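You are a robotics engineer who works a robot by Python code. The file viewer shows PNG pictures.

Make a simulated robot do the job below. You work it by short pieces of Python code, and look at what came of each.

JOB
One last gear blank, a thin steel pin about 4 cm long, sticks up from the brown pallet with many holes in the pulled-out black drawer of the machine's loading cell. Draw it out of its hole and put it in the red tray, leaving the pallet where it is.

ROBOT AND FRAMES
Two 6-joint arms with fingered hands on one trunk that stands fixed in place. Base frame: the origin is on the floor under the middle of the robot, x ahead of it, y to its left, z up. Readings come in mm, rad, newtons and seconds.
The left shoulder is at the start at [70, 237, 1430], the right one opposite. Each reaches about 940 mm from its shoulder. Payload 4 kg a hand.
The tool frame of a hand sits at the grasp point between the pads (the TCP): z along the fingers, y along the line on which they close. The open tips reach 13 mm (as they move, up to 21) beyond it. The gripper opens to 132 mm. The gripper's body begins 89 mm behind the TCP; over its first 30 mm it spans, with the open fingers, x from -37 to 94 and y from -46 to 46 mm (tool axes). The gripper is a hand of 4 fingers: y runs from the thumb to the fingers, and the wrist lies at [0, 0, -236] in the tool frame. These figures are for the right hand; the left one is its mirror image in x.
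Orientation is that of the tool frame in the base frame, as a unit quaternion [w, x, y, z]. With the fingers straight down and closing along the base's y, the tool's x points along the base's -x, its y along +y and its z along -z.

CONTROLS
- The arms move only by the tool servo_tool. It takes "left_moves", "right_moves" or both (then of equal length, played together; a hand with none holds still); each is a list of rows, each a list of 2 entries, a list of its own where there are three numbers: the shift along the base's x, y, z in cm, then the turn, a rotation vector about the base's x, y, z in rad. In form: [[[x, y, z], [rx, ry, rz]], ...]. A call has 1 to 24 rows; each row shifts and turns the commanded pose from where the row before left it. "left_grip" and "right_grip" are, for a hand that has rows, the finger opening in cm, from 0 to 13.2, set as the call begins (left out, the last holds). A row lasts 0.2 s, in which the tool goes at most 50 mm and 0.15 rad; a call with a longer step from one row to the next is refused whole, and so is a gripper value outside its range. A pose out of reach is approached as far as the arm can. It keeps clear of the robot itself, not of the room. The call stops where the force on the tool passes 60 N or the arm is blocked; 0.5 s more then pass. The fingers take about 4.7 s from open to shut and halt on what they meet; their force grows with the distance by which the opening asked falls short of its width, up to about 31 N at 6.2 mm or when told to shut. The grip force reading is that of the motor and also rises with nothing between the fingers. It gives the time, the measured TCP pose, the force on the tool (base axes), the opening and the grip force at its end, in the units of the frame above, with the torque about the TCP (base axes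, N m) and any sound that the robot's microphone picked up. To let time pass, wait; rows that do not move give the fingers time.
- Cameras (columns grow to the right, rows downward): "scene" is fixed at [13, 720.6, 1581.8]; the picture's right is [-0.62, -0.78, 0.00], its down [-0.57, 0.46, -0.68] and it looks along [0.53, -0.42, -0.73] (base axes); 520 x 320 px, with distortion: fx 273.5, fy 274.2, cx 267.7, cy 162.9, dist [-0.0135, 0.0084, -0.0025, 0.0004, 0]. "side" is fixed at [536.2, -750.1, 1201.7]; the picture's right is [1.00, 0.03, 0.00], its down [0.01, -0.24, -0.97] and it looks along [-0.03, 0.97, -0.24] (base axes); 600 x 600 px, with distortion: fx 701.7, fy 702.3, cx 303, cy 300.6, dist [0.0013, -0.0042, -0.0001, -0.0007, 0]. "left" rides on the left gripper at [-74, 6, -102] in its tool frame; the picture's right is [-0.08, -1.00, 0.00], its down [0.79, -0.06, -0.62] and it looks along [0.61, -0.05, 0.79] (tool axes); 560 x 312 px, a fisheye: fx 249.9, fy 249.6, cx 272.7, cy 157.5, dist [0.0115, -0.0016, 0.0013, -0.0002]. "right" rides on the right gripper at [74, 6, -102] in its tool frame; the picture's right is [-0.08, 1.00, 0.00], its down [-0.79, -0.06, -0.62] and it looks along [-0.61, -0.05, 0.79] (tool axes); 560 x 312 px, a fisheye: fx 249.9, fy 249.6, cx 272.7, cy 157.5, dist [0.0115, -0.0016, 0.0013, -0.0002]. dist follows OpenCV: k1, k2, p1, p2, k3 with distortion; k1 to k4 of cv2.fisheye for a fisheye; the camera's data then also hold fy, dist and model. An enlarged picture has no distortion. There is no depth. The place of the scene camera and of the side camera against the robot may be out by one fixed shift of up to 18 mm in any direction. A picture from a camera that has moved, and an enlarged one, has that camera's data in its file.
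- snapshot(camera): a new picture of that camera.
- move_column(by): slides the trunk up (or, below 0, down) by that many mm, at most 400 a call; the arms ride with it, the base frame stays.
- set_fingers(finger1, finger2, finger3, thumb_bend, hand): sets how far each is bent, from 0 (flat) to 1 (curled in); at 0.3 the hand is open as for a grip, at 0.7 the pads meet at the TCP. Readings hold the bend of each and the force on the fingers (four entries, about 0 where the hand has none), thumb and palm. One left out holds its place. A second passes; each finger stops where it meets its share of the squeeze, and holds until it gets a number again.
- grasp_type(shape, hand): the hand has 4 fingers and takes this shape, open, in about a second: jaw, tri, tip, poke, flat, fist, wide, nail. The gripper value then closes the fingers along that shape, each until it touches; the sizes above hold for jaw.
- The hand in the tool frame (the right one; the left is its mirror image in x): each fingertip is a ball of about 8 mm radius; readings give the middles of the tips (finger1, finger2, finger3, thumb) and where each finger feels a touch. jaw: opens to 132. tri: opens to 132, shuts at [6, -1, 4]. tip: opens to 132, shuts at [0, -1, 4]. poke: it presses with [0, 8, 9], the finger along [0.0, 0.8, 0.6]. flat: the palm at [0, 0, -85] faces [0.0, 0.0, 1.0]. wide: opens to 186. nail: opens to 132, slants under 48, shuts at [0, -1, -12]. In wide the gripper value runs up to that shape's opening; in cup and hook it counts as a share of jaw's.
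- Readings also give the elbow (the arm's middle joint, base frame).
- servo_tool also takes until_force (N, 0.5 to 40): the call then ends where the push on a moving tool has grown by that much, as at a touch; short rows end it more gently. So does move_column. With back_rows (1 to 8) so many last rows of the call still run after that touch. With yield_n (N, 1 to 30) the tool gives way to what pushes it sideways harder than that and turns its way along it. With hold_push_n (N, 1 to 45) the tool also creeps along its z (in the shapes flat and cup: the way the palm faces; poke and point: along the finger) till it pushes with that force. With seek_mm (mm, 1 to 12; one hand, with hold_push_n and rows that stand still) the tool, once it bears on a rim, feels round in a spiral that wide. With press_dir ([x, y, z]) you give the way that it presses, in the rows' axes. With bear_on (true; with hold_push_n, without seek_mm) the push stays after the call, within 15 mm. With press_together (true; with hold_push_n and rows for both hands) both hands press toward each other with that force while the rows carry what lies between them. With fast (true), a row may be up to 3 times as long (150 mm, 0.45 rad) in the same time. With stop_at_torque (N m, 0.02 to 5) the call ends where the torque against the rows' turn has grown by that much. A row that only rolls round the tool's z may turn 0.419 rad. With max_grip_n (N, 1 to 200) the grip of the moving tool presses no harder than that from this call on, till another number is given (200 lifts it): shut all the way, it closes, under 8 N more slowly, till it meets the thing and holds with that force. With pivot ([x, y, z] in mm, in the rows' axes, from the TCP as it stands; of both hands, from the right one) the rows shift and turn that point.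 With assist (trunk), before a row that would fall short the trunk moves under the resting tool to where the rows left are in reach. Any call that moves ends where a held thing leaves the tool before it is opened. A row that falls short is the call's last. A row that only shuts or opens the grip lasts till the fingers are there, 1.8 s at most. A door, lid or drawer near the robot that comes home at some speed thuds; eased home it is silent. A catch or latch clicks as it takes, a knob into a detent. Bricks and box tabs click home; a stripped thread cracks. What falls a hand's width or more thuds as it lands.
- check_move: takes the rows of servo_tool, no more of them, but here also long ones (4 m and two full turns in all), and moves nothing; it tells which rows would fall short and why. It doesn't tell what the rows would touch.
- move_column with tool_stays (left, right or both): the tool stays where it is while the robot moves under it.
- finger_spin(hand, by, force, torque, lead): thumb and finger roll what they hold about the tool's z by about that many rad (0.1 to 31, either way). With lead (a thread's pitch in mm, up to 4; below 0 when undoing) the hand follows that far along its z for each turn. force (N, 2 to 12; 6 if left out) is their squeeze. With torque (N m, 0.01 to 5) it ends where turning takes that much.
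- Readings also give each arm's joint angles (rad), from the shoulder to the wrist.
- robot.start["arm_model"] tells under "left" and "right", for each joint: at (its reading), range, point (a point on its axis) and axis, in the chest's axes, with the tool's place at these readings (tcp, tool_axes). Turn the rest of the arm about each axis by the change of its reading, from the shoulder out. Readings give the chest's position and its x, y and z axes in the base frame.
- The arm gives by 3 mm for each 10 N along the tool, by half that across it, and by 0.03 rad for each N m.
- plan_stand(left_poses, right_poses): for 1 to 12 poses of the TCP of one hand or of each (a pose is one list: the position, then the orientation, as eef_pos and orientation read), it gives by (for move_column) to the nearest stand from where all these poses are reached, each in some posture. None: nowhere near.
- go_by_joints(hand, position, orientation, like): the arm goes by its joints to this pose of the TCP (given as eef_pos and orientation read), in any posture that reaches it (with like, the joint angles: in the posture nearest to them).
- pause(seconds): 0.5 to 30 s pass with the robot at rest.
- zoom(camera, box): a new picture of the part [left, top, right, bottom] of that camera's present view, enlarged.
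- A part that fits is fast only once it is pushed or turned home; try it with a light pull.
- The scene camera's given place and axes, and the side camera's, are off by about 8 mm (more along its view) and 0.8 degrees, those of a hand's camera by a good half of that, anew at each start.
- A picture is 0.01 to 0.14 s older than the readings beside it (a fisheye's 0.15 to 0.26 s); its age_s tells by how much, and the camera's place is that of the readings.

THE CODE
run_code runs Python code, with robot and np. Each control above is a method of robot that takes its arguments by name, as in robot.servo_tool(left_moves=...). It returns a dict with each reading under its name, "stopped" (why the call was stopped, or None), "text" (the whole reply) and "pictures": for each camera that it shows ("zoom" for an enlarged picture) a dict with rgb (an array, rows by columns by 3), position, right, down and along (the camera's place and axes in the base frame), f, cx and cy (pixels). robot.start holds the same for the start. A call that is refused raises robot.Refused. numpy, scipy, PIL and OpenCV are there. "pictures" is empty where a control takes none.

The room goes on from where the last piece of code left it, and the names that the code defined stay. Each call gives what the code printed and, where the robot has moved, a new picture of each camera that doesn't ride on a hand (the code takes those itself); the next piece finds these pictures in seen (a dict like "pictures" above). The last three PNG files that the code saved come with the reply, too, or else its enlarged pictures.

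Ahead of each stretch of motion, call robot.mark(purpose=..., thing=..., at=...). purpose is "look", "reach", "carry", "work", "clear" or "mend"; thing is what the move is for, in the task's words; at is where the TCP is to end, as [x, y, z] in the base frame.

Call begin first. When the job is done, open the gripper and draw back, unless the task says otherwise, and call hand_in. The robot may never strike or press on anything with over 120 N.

Request:
begin()

```text
The code runs in /workdir/runs/start0.
time_s: 0.0
left_eef_pos: [96.7, 306.6, 539.8]
left_orientation: [0.009, 0.716, 0.695, 0.063]
left_wrist_force: [0.4, 0.4, 0.1]
left_moment: [0.01, -0.01, 0.0]
left_grip_width: 132.1
left_finger_force: 0.1
left_shape: jaw
left_bend: [0.3, 0.3, 0.3, 0.3]
left_finger forces: [0.0, 0.0, 0.0, 0.1, 0.0, 0.0]
left_fingertips: [[-22.7, 74.1, 5.2], [-0.2, 74.6, 5.6], [22.9, 74.1, 5.9], [-0.5, -74.6, 4.3]]
left_joint angles: [-0.435, 0.087, 0.0, 0.895, 0.005, -0.361, 0.009]
left_elbow: [-50.4, 271.2, 1095.7]
right_eef_pos: [698.5, -237.3, 1112.4]
right_orientation: [0.0, 0.0, 1.0, 0.0]
right_wrist_force: [0.5, -0.7, 0.7]
right_moment: [0.01, 0.02, 0.01]
right_grip_width: 131.9
right_finger_force: 0.1
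right_shape: jaw
right_bend: [0.3, 0.3, 0.3, 0.3]
right_finger forces: [0.0, 0.0, 0.0, 0.1, 0.1, 0.1]
right_fingertips: [[23.6, 73.9, 5.6], [0.1, 74.0, 5.2], [-22.8, 74.1, 5.5], [0.8, -74.5, 4.1]]
right_joint angles: [0.92, 0.0, 0.0, 1.072, 0.0, -1.99, -1.571]
right_elbow: [374.0, -237.0, 1234.7]
trunk travel left (down, up): [-912.0, 28.0]
chest position: [-0.8, 0.5, 1429.2]
chest axes: [[1.0, 0.0, -0.0003], [0.0, 1.0, 0.0], [0.0003, 0.0, 1.0]]
at 0 s; pictures: scene, side
```

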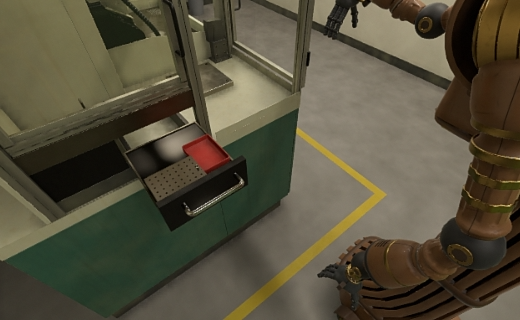

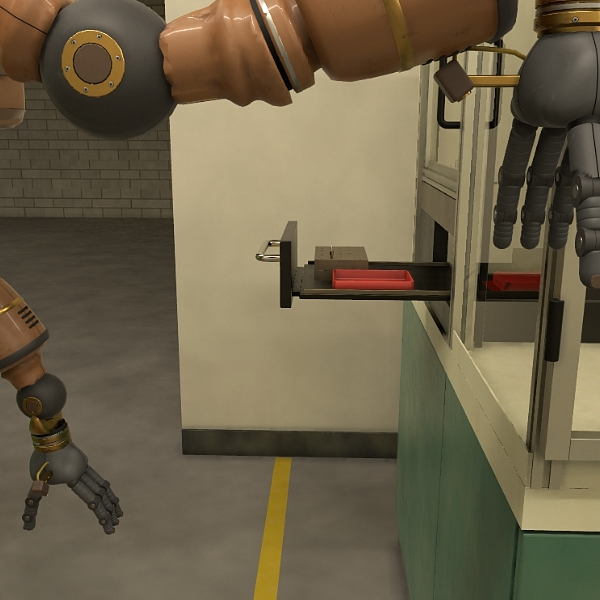

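```python
from PIL import Image
import json
print(robot.start.keys())
print(robot.start['arm_model'])
for k,v in robot.start['pictures'].items():
    print(k,{a:b for a,b in v.items() if a!='rgb'})
z1=robot.zoom(camera='scene',box=[130,120,250,220])
z2=robot.zoom(camera='side',box=[290,210,420,320])
for z in (z1,z2):
    p=z['pictures']['zoom']; print(p['rgb'].shape,{a:b for a,b in p.items() if a!='rgb'})
Image.fromarray(z1['pictures']['zoom']['rgb']).save('z1.png')
Image.fromarray(z2['pictures']['zoom']['rgb']).save('z2.png')
```

```text
dict_keys(['stopped', 'text', 'time_s', 'left_eef_pos', 'left_orientation', 'left_wrist_force', 'left_moment', 'left_grip_width', 'left_finger_force', 'left_shape', 'left_bend', 'left_finger forces', 'left_fingertips', 'left_joint angles', 'left_elbow', 'right_eef_pos', 'right_orientation', 'right_wrist_force', 'right_moment', 'right_grip_width', 'right_finger_force', 'right_shape', 'right_bend', 'right_finger forces', 'right_fingertips', 'right_joint angles', 'right_elbow', 'trunk travel left (down, up)', 'chest position', 'chest axes', 'pictures', 'arm_model'])
{'left': {'at': [-0.43441, 0.08779, 0.0, 0.895, 0.00541, -0.36111, 0.00855], 'range': [[-1.15192, 2.96706], [-0.40143, 2.56563], [0.0, 0.0], [0.03491, 2.51327], [-2.86234, 2.86234], [-2.00713, 2.00713], [-3.00197, 3.00197]], 'point': [[69.6, 163.7, 0.3], [69.6, 236.7, 0.3], [24.6, 246.1, -96.9], [-52.2, 268.1, -336.8], [-31.4, 276.3, -448.3], [72.2, 289.0, -655.8], [77.7, 293.1, -710.4]], 'axis': [[0.0, -1.0, 0.0], [0.9072, 0.0, -0.4206], [0.0, 0.0, 0.0], [-0.0369, -0.9961, -0.0796], [-0.4458, -0.0549, 0.8934], [-0.0321, -0.9965, -0.0772], [-0.101, -0.0736, 0.9922]], 'slides': [False, False, False, False, False, False, False], 'tcp': [96.0, 306.4, -890.3], 'tool_axes': [[0.0236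, 0.9968, 0.0764], [0.9946, -0.0311, 0.099], [0.101, 0.0736, -0.9922]]}, 'right': {'at': [0.91926, 0.0, 0.0, 1.07111, -0.00017, -1.99037, -1.5708], 'range': [[-1.15192, 2.96706], [-0.40143, 2.56563], [0.0, 0.0], [0.03491, 2.51327], [-2.86234, 2.86234], [-2.00713, 2.00713], [-3.00197, 3.00197]], 'point': [[69.6, -163.8, 0.3], [69.6, -236.8, 0.3], [155.1, -236.8, -64.9], [373.6, -236.8, -192.1], [486.2, -236.8, -176.1], [698.3, -236.8, -81.4], [698.3, -236.8, -136.4]], 'axis': [[0.0, -1.0, 0.0], [-0.6062, 0.0, -0.7953], [0.0, 0.0, 0.0], [0.0, -1.0, 0.0], [0.9131, 0.0, 0.4077], [-0.0001, -1.0, 0.0001], [0.0002, -0.0001, -1.0]], 'slides': [False, False, False, False, False, False, False], 'tcp': [698.4, -236.8, -317.8], 'tool_axes': [[-1.0, 0.0001, -0.0002], [0.0001, 1.0, -0.0001], [0.0002, -0.0001, -1.0]]}}
scene {'position': array([  13. ,  720.6, 1581.8]), 'right': array([-0.6246, -0.7809,  0.    ]), 'down': array([-0.5726,  0.458 , -0.68  ]), 'along': array([ 0.531 , -0.4248, -0.7332]), 'f': 273.5, 'cx': 267.7, 'cy': 162.9, 'fy': 274.2, 'dist': array([-0.0135,  0.0084, -0.0025,  0.0004,  0.    ]), 'model': 'radial', 'age_s': 0.068}
right {'position': array([ 626.2, -231.6, 1212.6]), 'right': array([ 0.0788,  0.9969, -0.0013]), 'down': array([ 0.7845, -0.0612,  0.6171]), 'along': array([ 0.6151, -0.0496, -0.7869]), 'f': 249.9, 'cx': 272.7, 'cy': 157.5, 'fy': 249.6, 'dist': array([ 0.0115, -0.0016,  0.0013, -0.0002]), 'model': 'fisheye', 'age_s': 0.196}
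left {'position': array([ 88.9, 225.1, 633.8]), 'right': array([-0.9936, -0.0456, -0.1032]), 'down': array([-0.1031,  0.7383,  0.6665]), 'along': array([ 0.0458,  0.673 , -0.7383]), 'f': 249.9, 'cx': 272.7, 'cy': 157.5, 'fy': 249.6, 'dist': array([ 0.0115, -0.0016,  0.0013, -0.0002]), 'model': 'fisheye', 'age_s': 0.234}
side {'position': array([ 536.2, -750.1, 1201.7]), 'right': array([0.9995, 0.0321, 0.    ]), 'down': array([ 0.0078, -0.2423, -0.9702]), 'along': array([-0.0311,  0.9697, -0.2424]), 'f': 701.7, 'cx': 303.0, 'cy': 300.6, 'fy': 702.3, 'dist': array([ 0.0013, -0.0042, -0.0001, -0.0007,  0.    ]), 'model': 'radial', 'age_s': 0.051}
(321, 520, 3) {'position': array([  13. ,  720.6, 1581.8]), 'right': array([-0.6246, -0.7809,  0.    ]), 'down': array([-0.5726,  0.458 , -0.68  ]), 'along': array([ 0.531 , -0.4248, -0.7332]), 'f': 876.1, 'cx': 510.0, 'cy': 136.8, 'age_s': 0.068}
(600, 600, 3) {'position': array([ 536.2, -750.1, 1201.7]), 'right': array([0.9995, 0.0321, 0.    ]), 'down': array([ 0.0078, -0.2423, -0.9702]), 'along': array([-0.0311,  0.9697, -0.2424]), 'f': 3237.8, 'cx': 59.9, 'cy': 464.2, 'age_s': 0.051}
at 0 s; pictures: z1.png, z2.png
```

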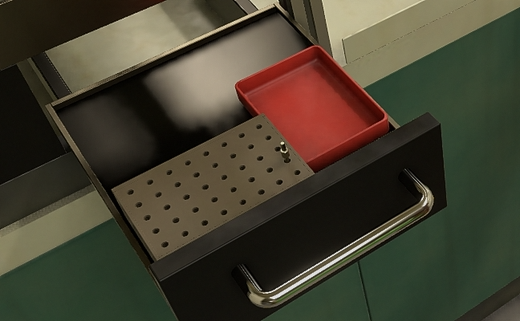

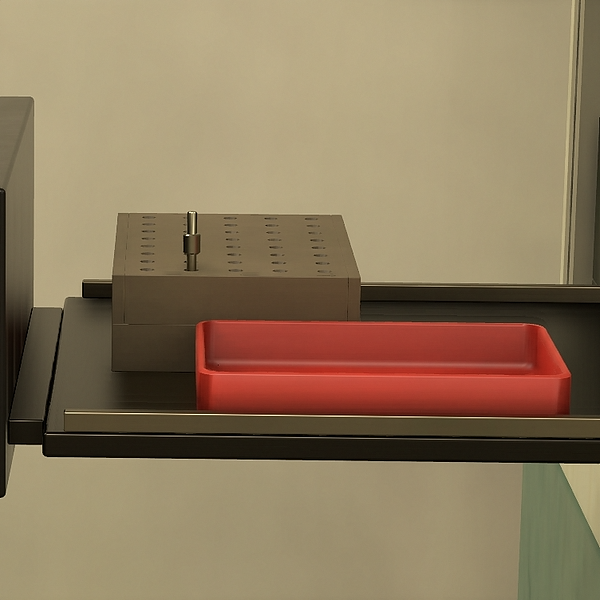

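```python
import cv2
def ray(p,u,v):
    if p.get('model')=='radial':
        K=np.array([[p['f'],0,p['cx']],[0,p['fy'],p['cy']],[0,0,1.]])
        x,y=cv2.undistortPoints(np.array([[[u,v]]],float),K,np.array(p['dist'],float))[0,0]
    elif p.get('model')=='fisheye':
        K=np.array([[p['f'],0,p['cx']],[0,p['fy'],p['cy']],[0,0,1.]])
        x,y=cv2.fisheye.undistortPoints(np.array([[[u,v]]],float),K,np.array(p['dist'],float))[0,0]
    else:
        x=(u-p['cx'])/p['f']; y=(v-p['cy'])/p.get('fy',p['f'])
    d=np.array(p['along'])+x*np.array(p['right'])+y*np.array(p['down'])
    return np.array(p['position'],float), d/np.linalg.norm(d)
def tri(*rs):
    A=np.zeros((3,3));b=np.zeros(3)
    for o,d in rs:
        M=np.eye(3)-np.outer(d,d);A+=M;b+=M@o
    P=np.linalg.solve(A,b)
    return P.round(1),[round(float(np.linalg.norm(np.cross(P-o,d))),1) for o,d in rs]
def onz(p,u,v,z):
    o,d=ray(p,u,v);return (o+d*(z-o[2])/d[2]).round(1)
def proj(p,P):
    q=np.array(P,float)-p['position'];c=np.array([q@p['right'],q@p['down'],q@p['along']])
    return np.array([p['cx']+p['f']*c[0]/c[2],p['cy']+p.get('fy',p['f'])*c[1]/c[2]])
def sv(p,n,s=1):
    im=Image.fromarray(p['rgb']); im=im.resize((int(im.width*s),int(im.height*s)),Image.BICUBIC); im.save(n)
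Z1=z1['pictures']['zoom'];Z2=z2['pictures']['zoom']
print('pin top',tri(ray(Z1,282,143),ray(Z2,192,212)))
print('pin base',tri(ray(Z1,287,160),ray(Z2,191,270)))
Z3=robot.zoom(camera='scene',box=[155,135,240,188])['pictures']['zoom']
Z4=robot.zoom(camera='side',box=[275,210,375,310])['pictures']['zoom']
sv(Z3,'z3.png',2);sv(Z4,'z4.png',1.5)
sv(robot.snapshot(camera='right')['pictures']['right'],'r.png',2)
```

```text
pin top (array([554.6, 546.1, 989.2]), [8.8, 8.8])
pin base (array([554.7, 545.7, 965.5]), [9.0, 9.0])
at 0 s; pictures: z3.png, z4.png, r.png
```

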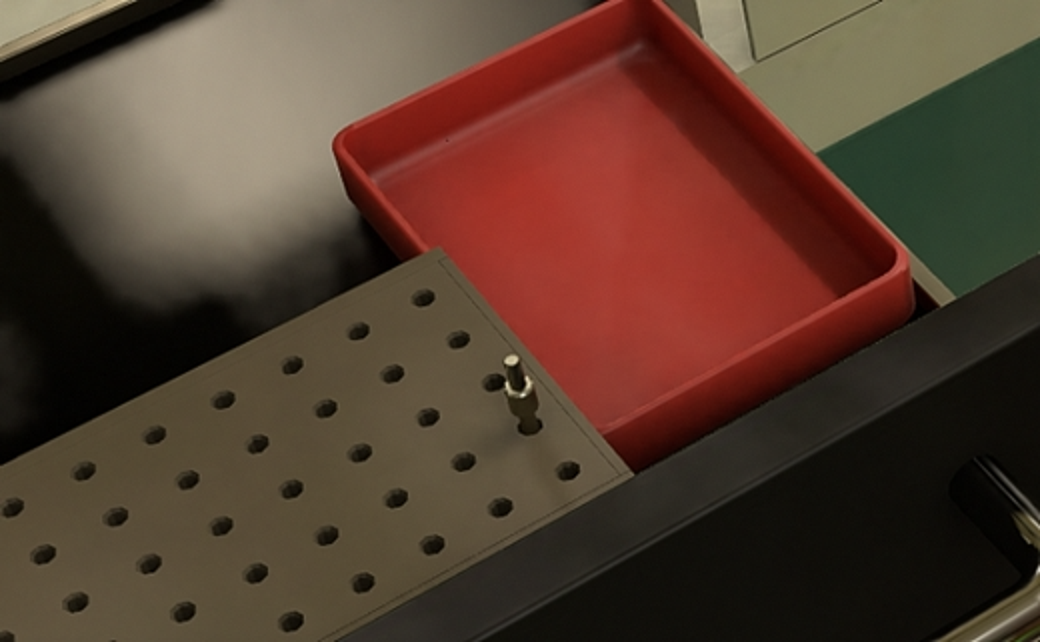

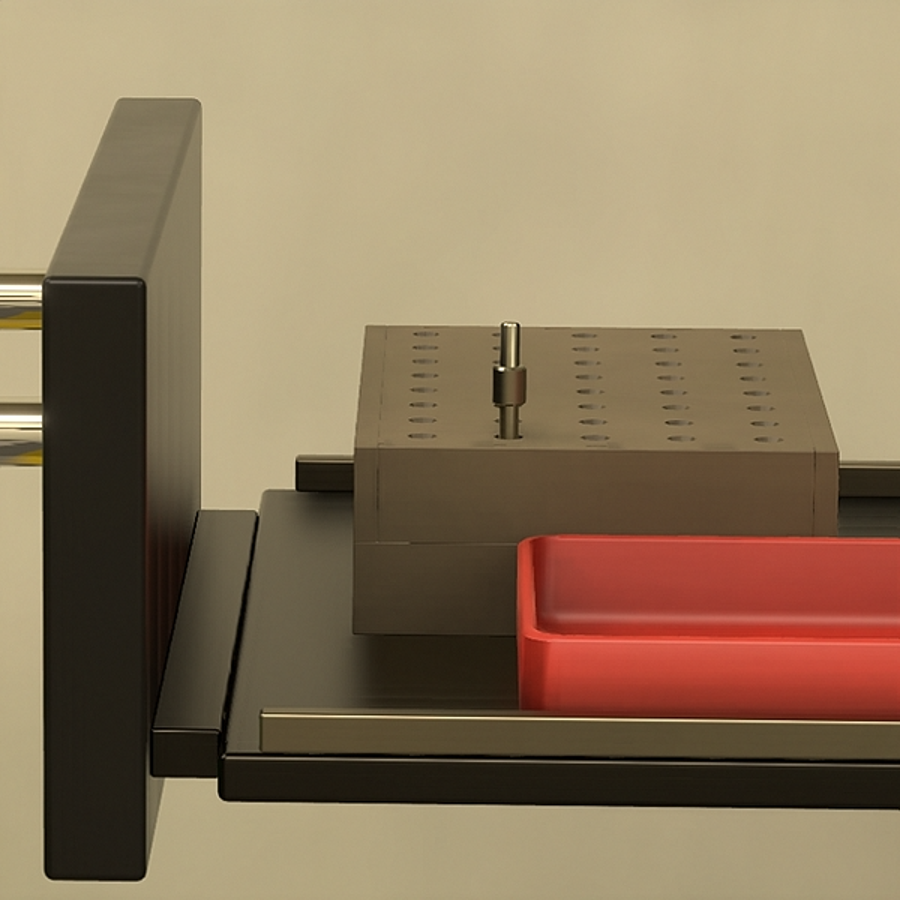

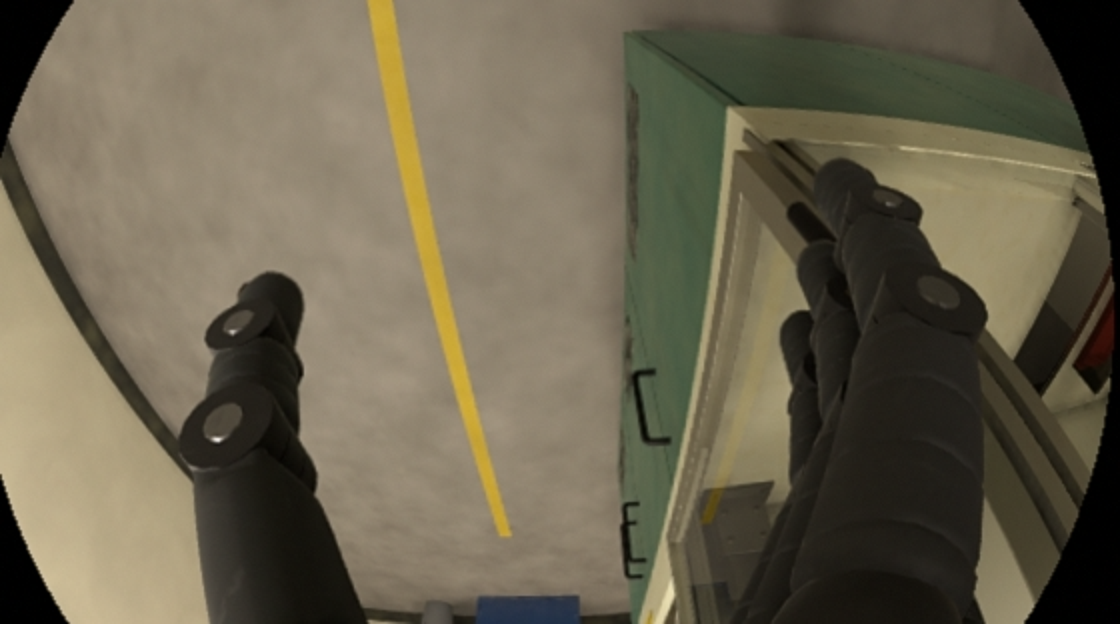

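```python
def r4(u,v): return ray(Z4,u/1.5,v/1.5)
def r3(u,v): return ray(Z3,u/2,v/2)
print('front y- x+',tri(ray(Z1,428,112),r4(145,278)))
print('front y- x-',tri(ray(Z1,441,124),r4(45,278)))
print('front y+ x+',tri(ray(Z1,150,264),r4(202,98)))
print('front y+ x-',tri(ray(Z1,160,280),r4(118,98)))
print('tray x+y+',tri(ray(Z1,234,84),ray(Z2,543,324)))
print('tray x+y-',tri(ray(Z1,317,44),ray(Z2,573,376)))
print('tray x-y-',tri(ray(Z1,390,117),ray(Z2,196,372)))
print('pal x+y-',tri(r3(441,247),r4(838,452)))
print('pal x-y-',tri(r3(634,474),r4(355,448)))
print('pal x+y+',tri(ray(Z1,111,189),r4(802,330)))
print('pin top',tri(r3(512,359),r4(511,323)))
print('pin base',tri(r3(529,427),r4(509,437)))
S=robot.start['pictures']
sv(S['scene'],'scene.png',2.5);sv(S['side'],'side.png',1.6)
sv(robot.snapshot(camera='left')['pictures']['left'],'l.png',2)
```

```text
front y- x+ (array([ 483.9,  432.5, 1015.3]), [7.4, 7.4])
front y- x- (array([ 465. ,  431.8, 1015.1]), [7.2, 7.2])
front y+ x+ (array([ 483.9,  694.5, 1014.8]), [7.1, 7.1])
front y+ x- (array([ 464.9,  694.4, 1014.8]), [7.4, 7.4])
tray x+y+ (array([696.2, 533.1, 948. ]), [9.9, 9.9])
tray x+y- (array([696.5, 434.6, 948.5]), [10.1, 10.1])
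tray x-y- (array([556.4, 432.3, 948.1]), [9.4, 9.4])
pal x+y- (array([622.5, 534.1, 965.5]), [9.3, 9.3])
pal x-y- (array([523.8, 533.5, 965.3]), [9.6, 9.6])
pal x+y+ (array([622.9, 686.8, 965. ]), [9.2, 9.2])
pin top (array([554.8, 545.6, 989.3]), [8.7, 8.7])
pin base (array([554.7, 546.1, 965.1]), [8.6, 8.6])
at 0 s; pictures: scene.png, side.png, l.png
```

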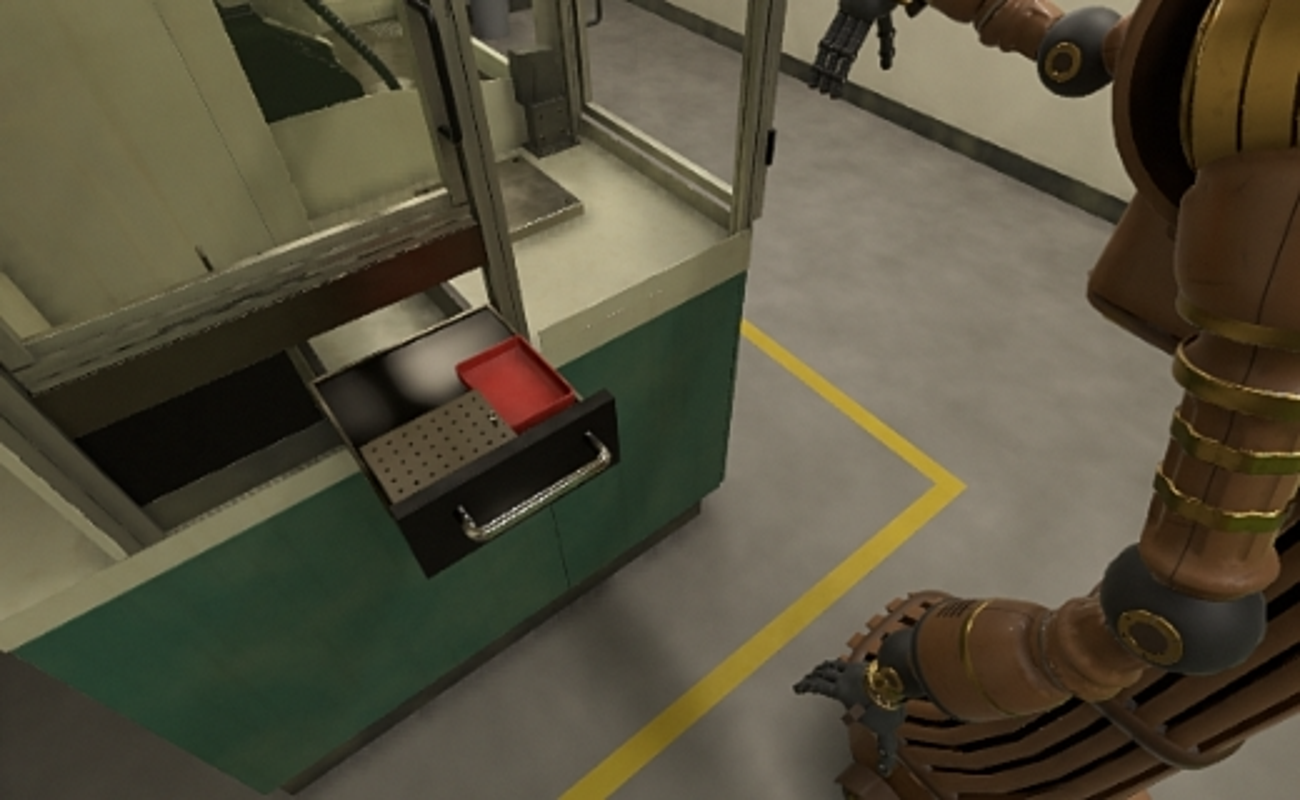

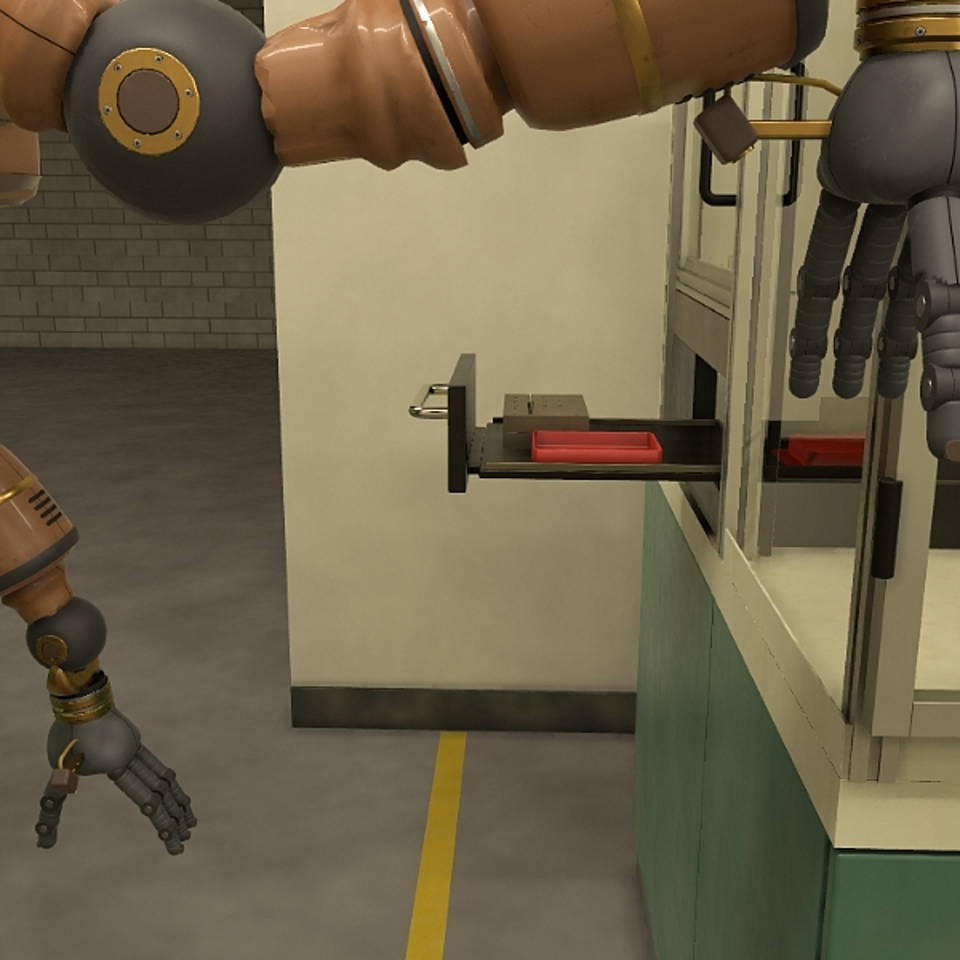

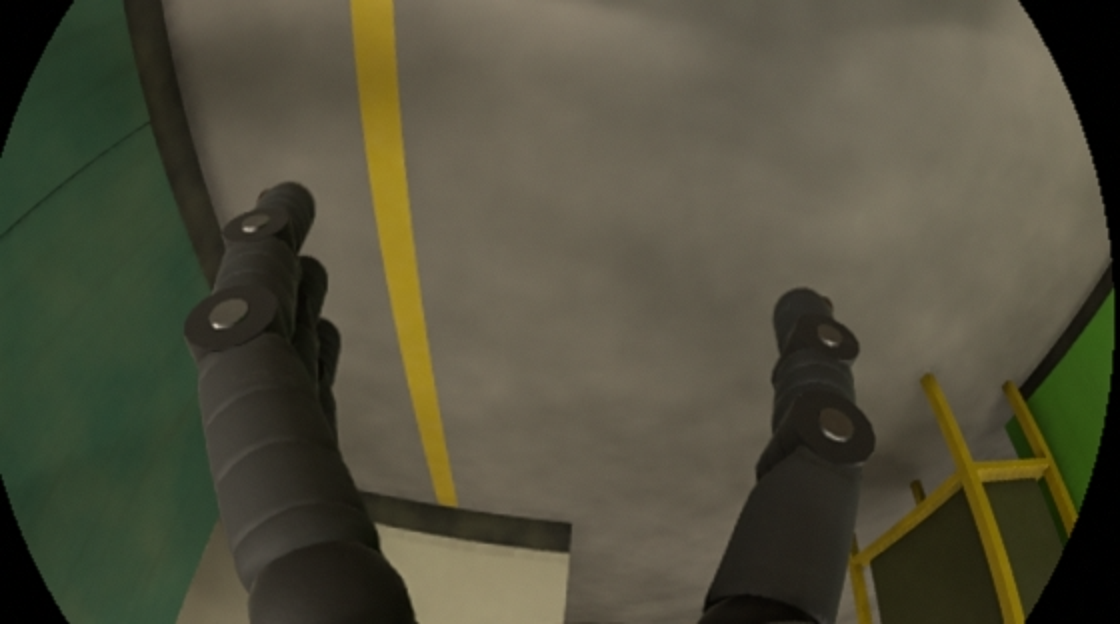

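```python
from scipy.spatial.transform import Rotation as Rot, Slerp
from scipy.optimize import least_squares
def Rq(q): return Rot.from_quat([q[1],q[2],q[3],q[0]])
def qR(R):
    q=R.as_quat(); return [q[3],q[0],q[1],q[2]]
M=robot.start['arm_model']['left']
chest=np.array(robot.start['chest position'])
def fk(q,ch=None):
    ch=chest if ch is None else ch
    R=np.eye(3);t=np.zeros(3);pts=[]
    for i in range(7):
        p=np.array(M['point'][i]);a=np.array(M['axis'][i])
        pts.append(R@p+t+ch)
        if np.linalg.norm(a)<.5: continue
        Ri=Rot.from_rotvec(a/np.linalg.norm(a)*(q[i]-M['at'][i])).as_matrix()
        t=R@(p-Ri@p)+t;R=R@Ri
    return R@np.array(M['tcp'])+t+ch, Rot.from_matrix(R@np.array(M['tool_axes']).T), np.array(pts)
def ik(P,R,q0):
    idx=[0,1,3,4,5,6]
    def f(x):
        q=np.zeros(7);q[idx]=x
        p,r,_=fk(q)
        return np.r_[p-P,200*(r*R.inv()).as_rotvec()]
    s=least_squares(f,np.array(q0)[idx]);q=np.zeros(7);q[idx]=s.x
    return q,np.linalg.norm(s.fun)
q0=np.array(robot.start['left_joint angles'])
print(fk(q0)[0],qR(fk(q0)[1]))
Rg=Rot.from_matrix(np.array([[1,0,0],[0,-1,0],[0,0,-1.]]).T)
for P in ([555,546,980],[555,546,1030],[555,546,1070],[500,530,1080],[400,480,1060],[300,420,950],[620,483,950],[620,483,1050]):
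    q,e=ik(np.array(P,float),Rg,[0.5,0.4,0,1.2,0,-1.7,1.5]);print(P,q.round(2),round(e,2),fk(q)[2][3].round())
print(robot.plan_stand(left_poses=[[555,546,980]+qR(Rg),[555,546,1040]+qR(Rg),[620,483,950]+qR(Rg)])['text'])
Z5=robot.zoom(camera='side',box=[400,20,560,180])['pictures']['zoom']
Z6=robot.zoom(camera='scene',box=[120,0,260,110])['pictures']['zoom']
sv(Z5,'z5.png');sv(Z6,'z6.png',2)
```

```text
[ 94.67840302 306.30353147 538.84001021] [np.float64(0.008889712842048359), np.float64(0.7152132006960463), np.float64(0.6961271256639787), np.float64(0.06162852805730608)]
[555, 546, 980] [ 0.47  0.65  0.    1.19  0.57 -1.73  4.49] 0.0 [ 226.  453. 1188.]
[555, 546, 1030] [ 0.5   0.69  0.    1.28  0.62 -1.84  4.52] 0.0 [ 228.  465. 1201.]
[555, 546, 1070] [ 0.53  0.72  0.    1.33  0.65 -1.92  4.55] 0.0 [ 233.  473. 1213.]
[500, 530, 1080] [ 0.32  0.88  0.    1.6   0.88 -1.91  4.73] 0.0 [ 171.  513. 1222.]
[400, 480, 1060] [-0.28  1.42  0.    2.    1.32 -1.38  5.14] 0.0 [  84.  592. 1370.]
[300, 420, 950] [-0.64  1.27  0.    2.17  0.96 -1.2   5.33] 0.0 [  31.  580. 1326.]
[620, 483, 950] [ 0.65  0.44  0.    0.95  0.34 -1.65  4.46] 0.0 [ 290.  389. 1190.]
[620, 483, 1050] [ 0.7   0.49  0.    1.16  0.39 -1.89  4.51] 0.0 [ 296.  405. 1206.]
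by: -100.0
at 0 s; pictures: scene, side, z5.png, z6.png
```

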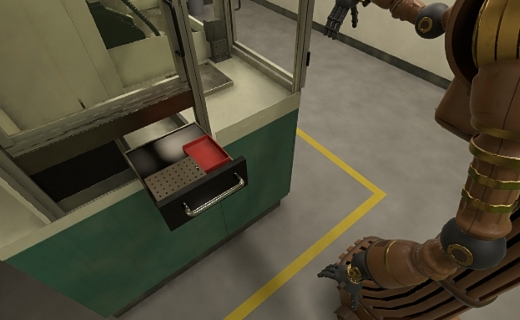

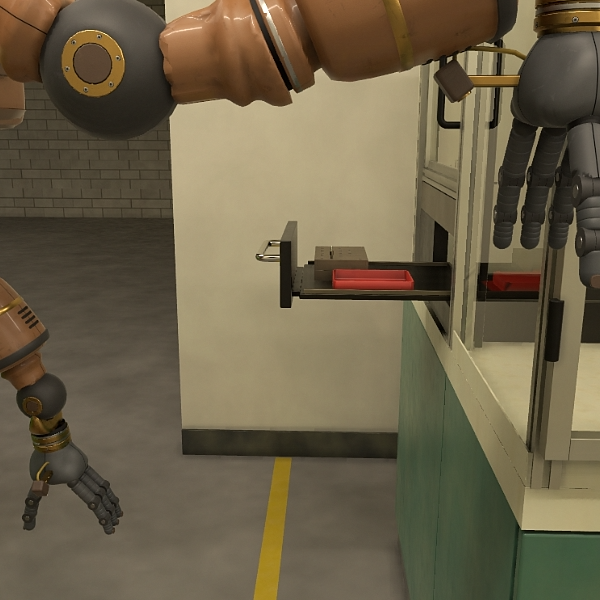

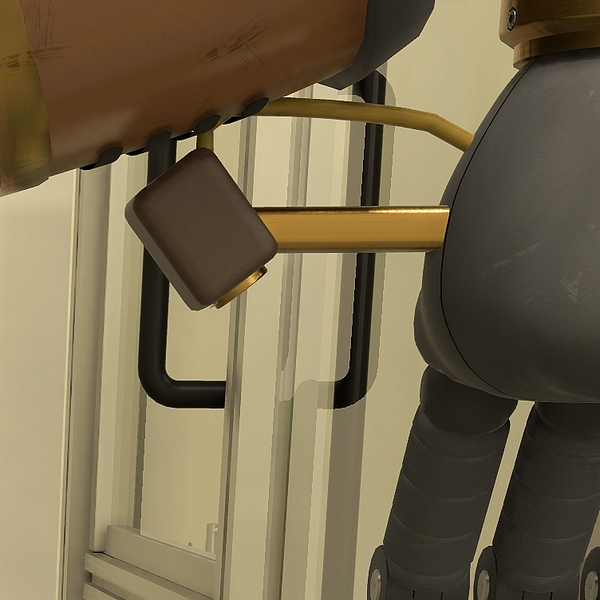

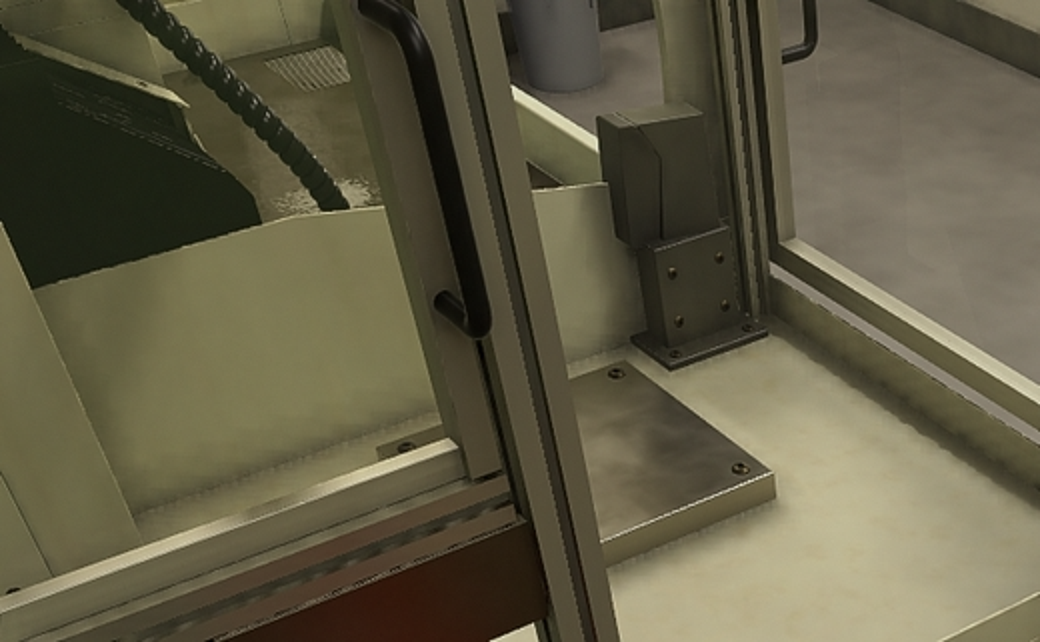

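```python
print('door handle',tri(ray(Z5,152,395),ray(Z6,478/2,328/2)))
Rg2=Rot.from_matrix(np.array([[-1,0,0],[0,1,0],[0,0,-1.]]).T)
for P in ([555,546,980],[555,546,1040],[620,483,950],[620,483,1050]):
    print(P,[robot.plan_stand(left_poses=[P+[float(a) for a in qR(R_)]])['text'] for R_ in (Rg,Rg2)])
qe,_=ik(np.array([555,546,1045.]),Rg,[0.5,0.7,0,1.3,.6,-1.8,-1.8]);print(qe)
for s in np.linspace(0,1,11):
    p,r,pts=fk(q0+(qe-q0)*s);print(round(s,1),p.round(),r.as_matrix()[:,2].round(2),pts[3].round(),pts[5].round())
```

```text
door handle (array([ 730.1,  447.1, 1213. ]), [12.8, 12.8])
[555, 546, 980] ['by: -200.0', 'by: -200.0']
[555, 546, 1040] ['by: -100.0', 'by: -100.0']
[620, 483, 950] ['by: -100.0', 'by: -100.0']
[620, 483, 1050] ['by: 0.0', 'by: 0.0']
[ 0.50899601  0.70004782  0.          1.30203672  0.62896847 -1.86798027
 -1.75063646]
0.0 [ 95. 306. 539.] [ 0.1   0.07 -0.99] [ -53.  268. 1092.] [ 71. 289. 773.]
0.1 [167. 348. 553.] [ 0.09  0.1  -0.99] [ -20.  290. 1085.] [147. 324. 787.]
0.2 [237. 385. 577.] [ 0.07  0.12 -0.99] [  14.  312. 1082.] [220. 357. 811.]
0.3 [303. 418. 612.] [ 0.06  0.13 -0.99] [  48.  333. 1083.] [289. 388. 846.]
0.4 [364. 446. 655.] [ 0.05  0.12 -0.99] [  81.  354. 1089.] [352. 418. 889.]
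0.5 [418. 471. 707.] [ 0.04  0.11 -0.99] [ 112.  375. 1100.] [409. 445. 942.]
0.6 [465. 492. 766.] [ 0.03  0.09 -1.  ] [ 142.  395. 1114.] [ 457.  470. 1001.]
0.7 [503. 509. 830.] [ 0.03  0.07 -1.  ] [ 169.  414. 1133.] [ 496.  493. 1066.]
0.8 [531. 524. 900.] [ 0.02  0.05 -1.  ] [ 193.  433. 1154.] [ 526.  513. 1136.]
0.9 [548. 536. 972.] [ 0.01  0.02 -1.  ] [ 213.  451. 1179.] [ 546.  531. 1208.]
1.0 [ 555.  546. 1045.] [-0. -0. -1.] [ 230.  468. 1205.] [ 555.  546. 1281.]
at 0 s; pictures: scene, side
```

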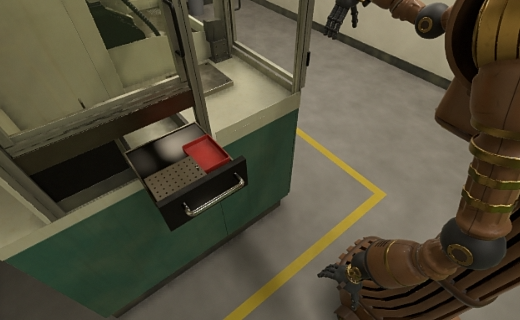

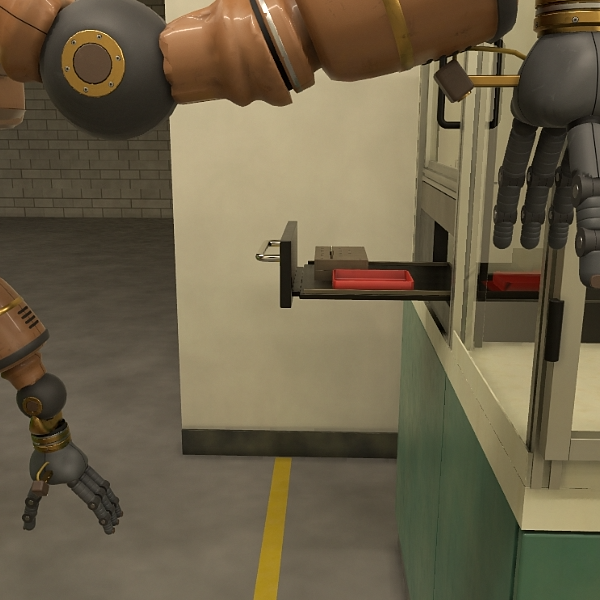

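```python
from scipy.optimize import minimize
boxes=[(np.array([455,425,885.]),np.array([492,702,1020.])),   # front
       (np.array([400,460,945.]),np.array([470,670,995.])),    # handle
       (np.array([470,425,900.]),np.array([790,702,990.])),    # body+pallet+pin
       (np.array([720,-200,0.]),np.array([1500,1500,2000.]))]
def dbox(P):
    return min(np.min(np.linalg.norm(np.maximum(np.maximum(lo-P,P-hi),0),axis=1)+np.minimum(np.max(np.maximum(lo-P,P-hi),axis=1),0)) for lo,hi in boxes)
hp=np.array([[x,y,z] for x in(-40,0,40) for y in(-60,0,55,111) for z in(13,-40,-90,-140)]+[[-100,6,-89],[-100,6,-130]],float)
idx=[0,1,3,4,5,6]
Pe=np.array([555,546,1050.]);qe,_=ik(Pe,Rg,qe)
def path(x,n=41):
    c1=np.zeros(7);c2=np.zeros(7);c1[idx]=x[:6];c2[idx]=x[6:]
    s=np.linspace(0,1,n)[:,None]
    return (1-s)**3*q0+3*(1-s)**2*s*c1+3*(1-s)*s**2*c2+s**3*qe
def cost(x):
    Q=path(x,25);c=np.sum(np.diff(Q,axis=0)**2)*24
    Ps=[]
    for i,q in enumerate(Q):
        p,r,pts=fk(q);Ps.append(p)
        d=dbox(p+r.apply(hp))
        need=55 if np.linalg.norm(p-Pe)>90 else 28+27*np.linalg.norm(p-Pe)/90
        c+=(max(0,need-d)/10)**2+50*max(0,-1.88-q[5])**2
    c+=np.sum(np.diff(Ps,axis=0)**2)*24/300**2
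    return c
x0=np.r_[(q0+(qe-q0)/3+[-.2,-.1,0,.6,0,0,0])[idx],(q0+(qe-q0)*2/3+[0,-.1,0,.8,0,0,0])[idx]]
res=minimize(cost,x0,method='BFGS',options={'maxiter':60});print(res.fun)
for q in path(res.x,17):
    p,r,pts=fk(q);print(q.round(2),p.round(),r.as_matrix()[:,2].round(2),round(dbox(p+r.apply(hp))))
```

```text
22.042259397894448
[-0.44  0.09  0.    0.9   0.   -0.36  0.01] [ 95. 306. 539.] [ 0.1   0.07 -0.99] 339
[-0.42  0.09  0.    1.    0.05 -0.52 -0.1 ] [135. 305. 555.] [ 0.07  0.06 -1.  ] 299
[-0.38  0.1   0.    1.11  0.1  -0.67 -0.21] [190. 301. 578.] [ 0.07  0.03 -1.  ] 249
[-0.32  0.12  0.    1.22  0.15 -0.82 -0.32] [254. 295. 610.] [ 0.08 -0.01 -1.  ] 198
[-0.25  0.13  0.    1.32  0.21 -0.97 -0.42] [321. 287. 652.] [ 0.11 -0.05 -0.99] 158
[-0.17  0.15  0.    1.41  0.27 -1.11 -0.53] [387. 280. 703.] [ 0.14 -0.1  -0.99] 127
[-0.08  0.17  0.    1.49  0.32 -1.24 -0.64] [446. 274. 761.] [ 0.18 -0.14 -0.97] 89
[ 0.01  0.19  0.    1.57  0.38 -1.36 -0.75] [495. 271. 822.] [ 0.21 -0.18 -0.96] 61
[ 0.1   0.23  0.    1.62  0.43 -1.48 -0.85] [535. 272. 883.] [ 0.24 -0.2  -0.95] 55
[ 0.19  0.26  0.    1.66  0.48 -1.58 -0.96] [564. 278. 940.] [ 0.26 -0.22 -0.94] 60
[ 0.28  0.3   0.    1.69  0.53 -1.67 -1.07] [584. 290. 990.] [ 0.27 -0.22 -0.94] 57
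[ 0.36  0.35  0.    1.69  0.56 -1.75 -1.18] [ 598.  309. 1031.] [ 0.27 -0.2  -0.94] 55
[ 0.42  0.4   0.    1.67  0.6  -1.81 -1.29] [ 605.  336. 1060.] [ 0.25 -0.18 -0.95] 55
[ 0.48  0.47  0.    1.62  0.62 -1.86 -1.4 ] [ 607.  372. 1077.] [ 0.22 -0.14 -0.96] 57
[ 0.51  0.54  0.    1.55  0.64 -1.88 -1.52] [ 602.  418. 1082.] [ 0.18 -0.1  -0.98] 66
[ 0.52  0.62  0.    1.44  0.64 -1.89 -1.63] [ 587.  476. 1072.] [ 0.1  -0.05 -0.99] 62
[ 0.51  0.7   0.    1.31  0.63 -1.88 -1.75] [ 555.  546. 1050.] [-0. -0. -1.] 29
at 0 s; pictures: none, as the robot has not moved
```

```python
Q=path(res.x,401);F=[fk(q) for q in Q]
Ps=np.array([f[0] for f in F]);L=np.r_[0,np.cumsum(np.linalg.norm(np.diff(Ps,axis=0),axis=1))];print(L[-1])
w=np.ones(24);w[0]=.45;w[1]=.8;w[-1]=.4;w[-2]=.7;w[-3]=.9
tg=np.cumsum(w)/w.sum()*L[-1]
poses=[(F[i][0],F[i][1]) for i in [int(np.argmin(abs(L-t))) for t in tg]]
poses[-1]=(Pe,Rg)
def mkrows(P,R,poses):
    rows=[]
    for p,r in poses:
        rows.append([((np.array(p)-P)/10).tolist(),(r*R.inv()).as_rotvec().tolist()]);P=np.array(p,float);R=r
    return rows
P0=np.array(robot.start['left_eef_pos']);R0=Rq(robot.start['left_orientation'])
rows=mkrows(P0,R0,poses)
print([round(np.linalg.norm(r[0]),1) for r in rows],max(np.linalg.norm(r[1]) for r in rows))
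print(robot.check_move(left_moves=rows)['text'])
p2=poses[1::2]+[([555,546,1010],Rg),([555,546,980],Rg),([555,546,1020],Rg),([620,483,1010],Rg),([620,483,950],Rg)]
print(robot.check_move(left_moves=mkrows(P0,R0,p2))['text'])
```

```text
1007.8131783923791
[np.float64(1.8), np.float64(3.6), np.float64(4.4), np.float64(4.8), np.float64(4.6), np.float64(4.5), np.float64(4.6), np.float64(4.3), np.float64(4.7), np.float64(4.3), np.float64(4.8), np.float64(4.3), np.float64(4.7), np.float64(4.4), np.float64(4.7), np.float64(4.4), np.float64(4.5), np.float64(4.6), np.float64(4.5), np.float64(4.4), np.float64(4.5), np.float64(4.0), np.float64(3.3), np.float64(1.8)] 0.1307559632776656
every row is in reach
left fingertips at the last pose, as now bent (base frame): [[532.0, 472.0, 1044.0], [555.0, 472.0, 1044.0], [578.0, 472.0, 1044.0], [554.0, 621.0, 1046.0]]
every row is in reach
left fingertips at the last pose, as now bent (base frame): [[597.0, 409.0, 945.0], [620.0, 409.0, 945.0], [643.0, 409.0, 945.0], [619.0, 558.0, 946.0]]
at 0 s; pictures: scene, side
```

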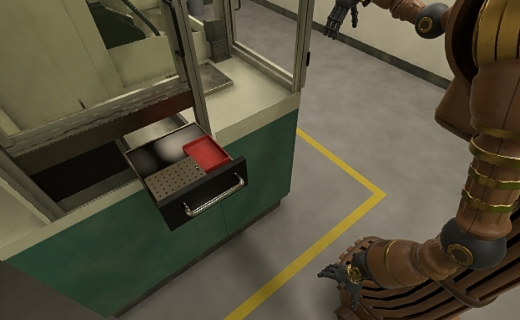

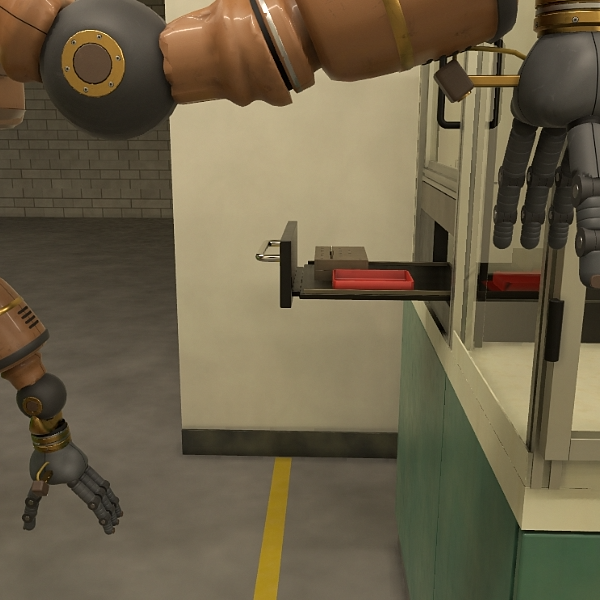

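```python
robot.mark(purpose='reach',thing='gear blank (steel pin)',at=[555,546,1050])
r=robot.grasp_type(shape='tip',hand='left')
print(r['left_fingertips'],r['left_eef_pos'])
r=robot.servo_tool(left_moves=rows,left_grip=3.0)
print(r['text'])
rA=r
LA=robot.snapshot(camera='left')['pictures']['left'];sv(LA,'l.png',2)
SA=robot.zoom(camera='side',box=[270,160,400,290])['pictures']['zoom'];sv(SA,'s.png',1.5)
CA=robot.zoom(camera='scene',box=[140,110,270,190])['pictures']['zoom'];sv(CA,'c.png',2)
```

```text
[[-23.5, 100.9, -10.9], [-0.2, 74.6, 5.6], [23.9, 101.2, -11.5], [-0.1, -75.8, 3.7]] [96.8, 306.5, 539.8]
time_s: 6.3
left_eef_pos: [554.2, 547.0, 1049.3]
left_orientation: [-0.001, 1.0, 0.002, 0.0]
left_wrist_force: [0.2, 0.4, 0.0]
left_moment: [0.04, 0.01, -0.02]
left_grip_width: 29.5
left_finger_force: 0.0
left_shape: tip
left_bend: [0.02, 0.61, 0.02, 0.61]
left_finger forces: [0.0, 0.0, 0.0, 0.1, 0.0, 0.1]
left_fingertips: [[-22.7, 101.2, -10.6], [0.4, 23.1, 4.7], [23.6, 100.6, -10.1], [0.7, -25.4, 4.3]]
left_joint angles: [0.501, 0.714, 0.0, 1.321, 0.644, -1.876, -1.738]
left_elbow: [229.9, 471.3, 1204.0]
right_eef_pos: [699.1, -237.1, 1110.6]
right_orientation: [0.0, 0.0, 1.0, 0.0]
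right_wrist_force: [-0.5, -0.9, 0.0]
right_moment: [-0.01, -0.02, -0.02]
right_grip_width: 131.9
right_finger_force: 0.0
right_shape: jaw
right_bend: [0.3, 0.3, 0.3, 0.3]
right_finger forces: [0.0, 0.0, 0.0, 0.0, 0.0, 0.0]
right_fingertips: [[23.6, 73.9, 5.6], [0.1, 74.0, 5.2], [-22.8, 74.1, 5.5], [0.8, -74.5, 4.1]]
right_joint angles: [0.92, 0.0, 0.0, 1.068, 0.0, -1.988, -1.571]
right_elbow: [374.2, -235.1, 1236.3]
left joints allow a turn about the tool's z of: [1.222, -4.712]
trunk travel left (down, up): [-912.0, 28.0]
chest position: [-0.4, 0.5, 1429.2]
chest axes: [[1.0, 0.0, -0.0005], [0.0, 1.0, 0.0], [0.0005, 0.0, 1.0]]
at 6 s; pictures: scene, side, l.png, s.png, c.png
```

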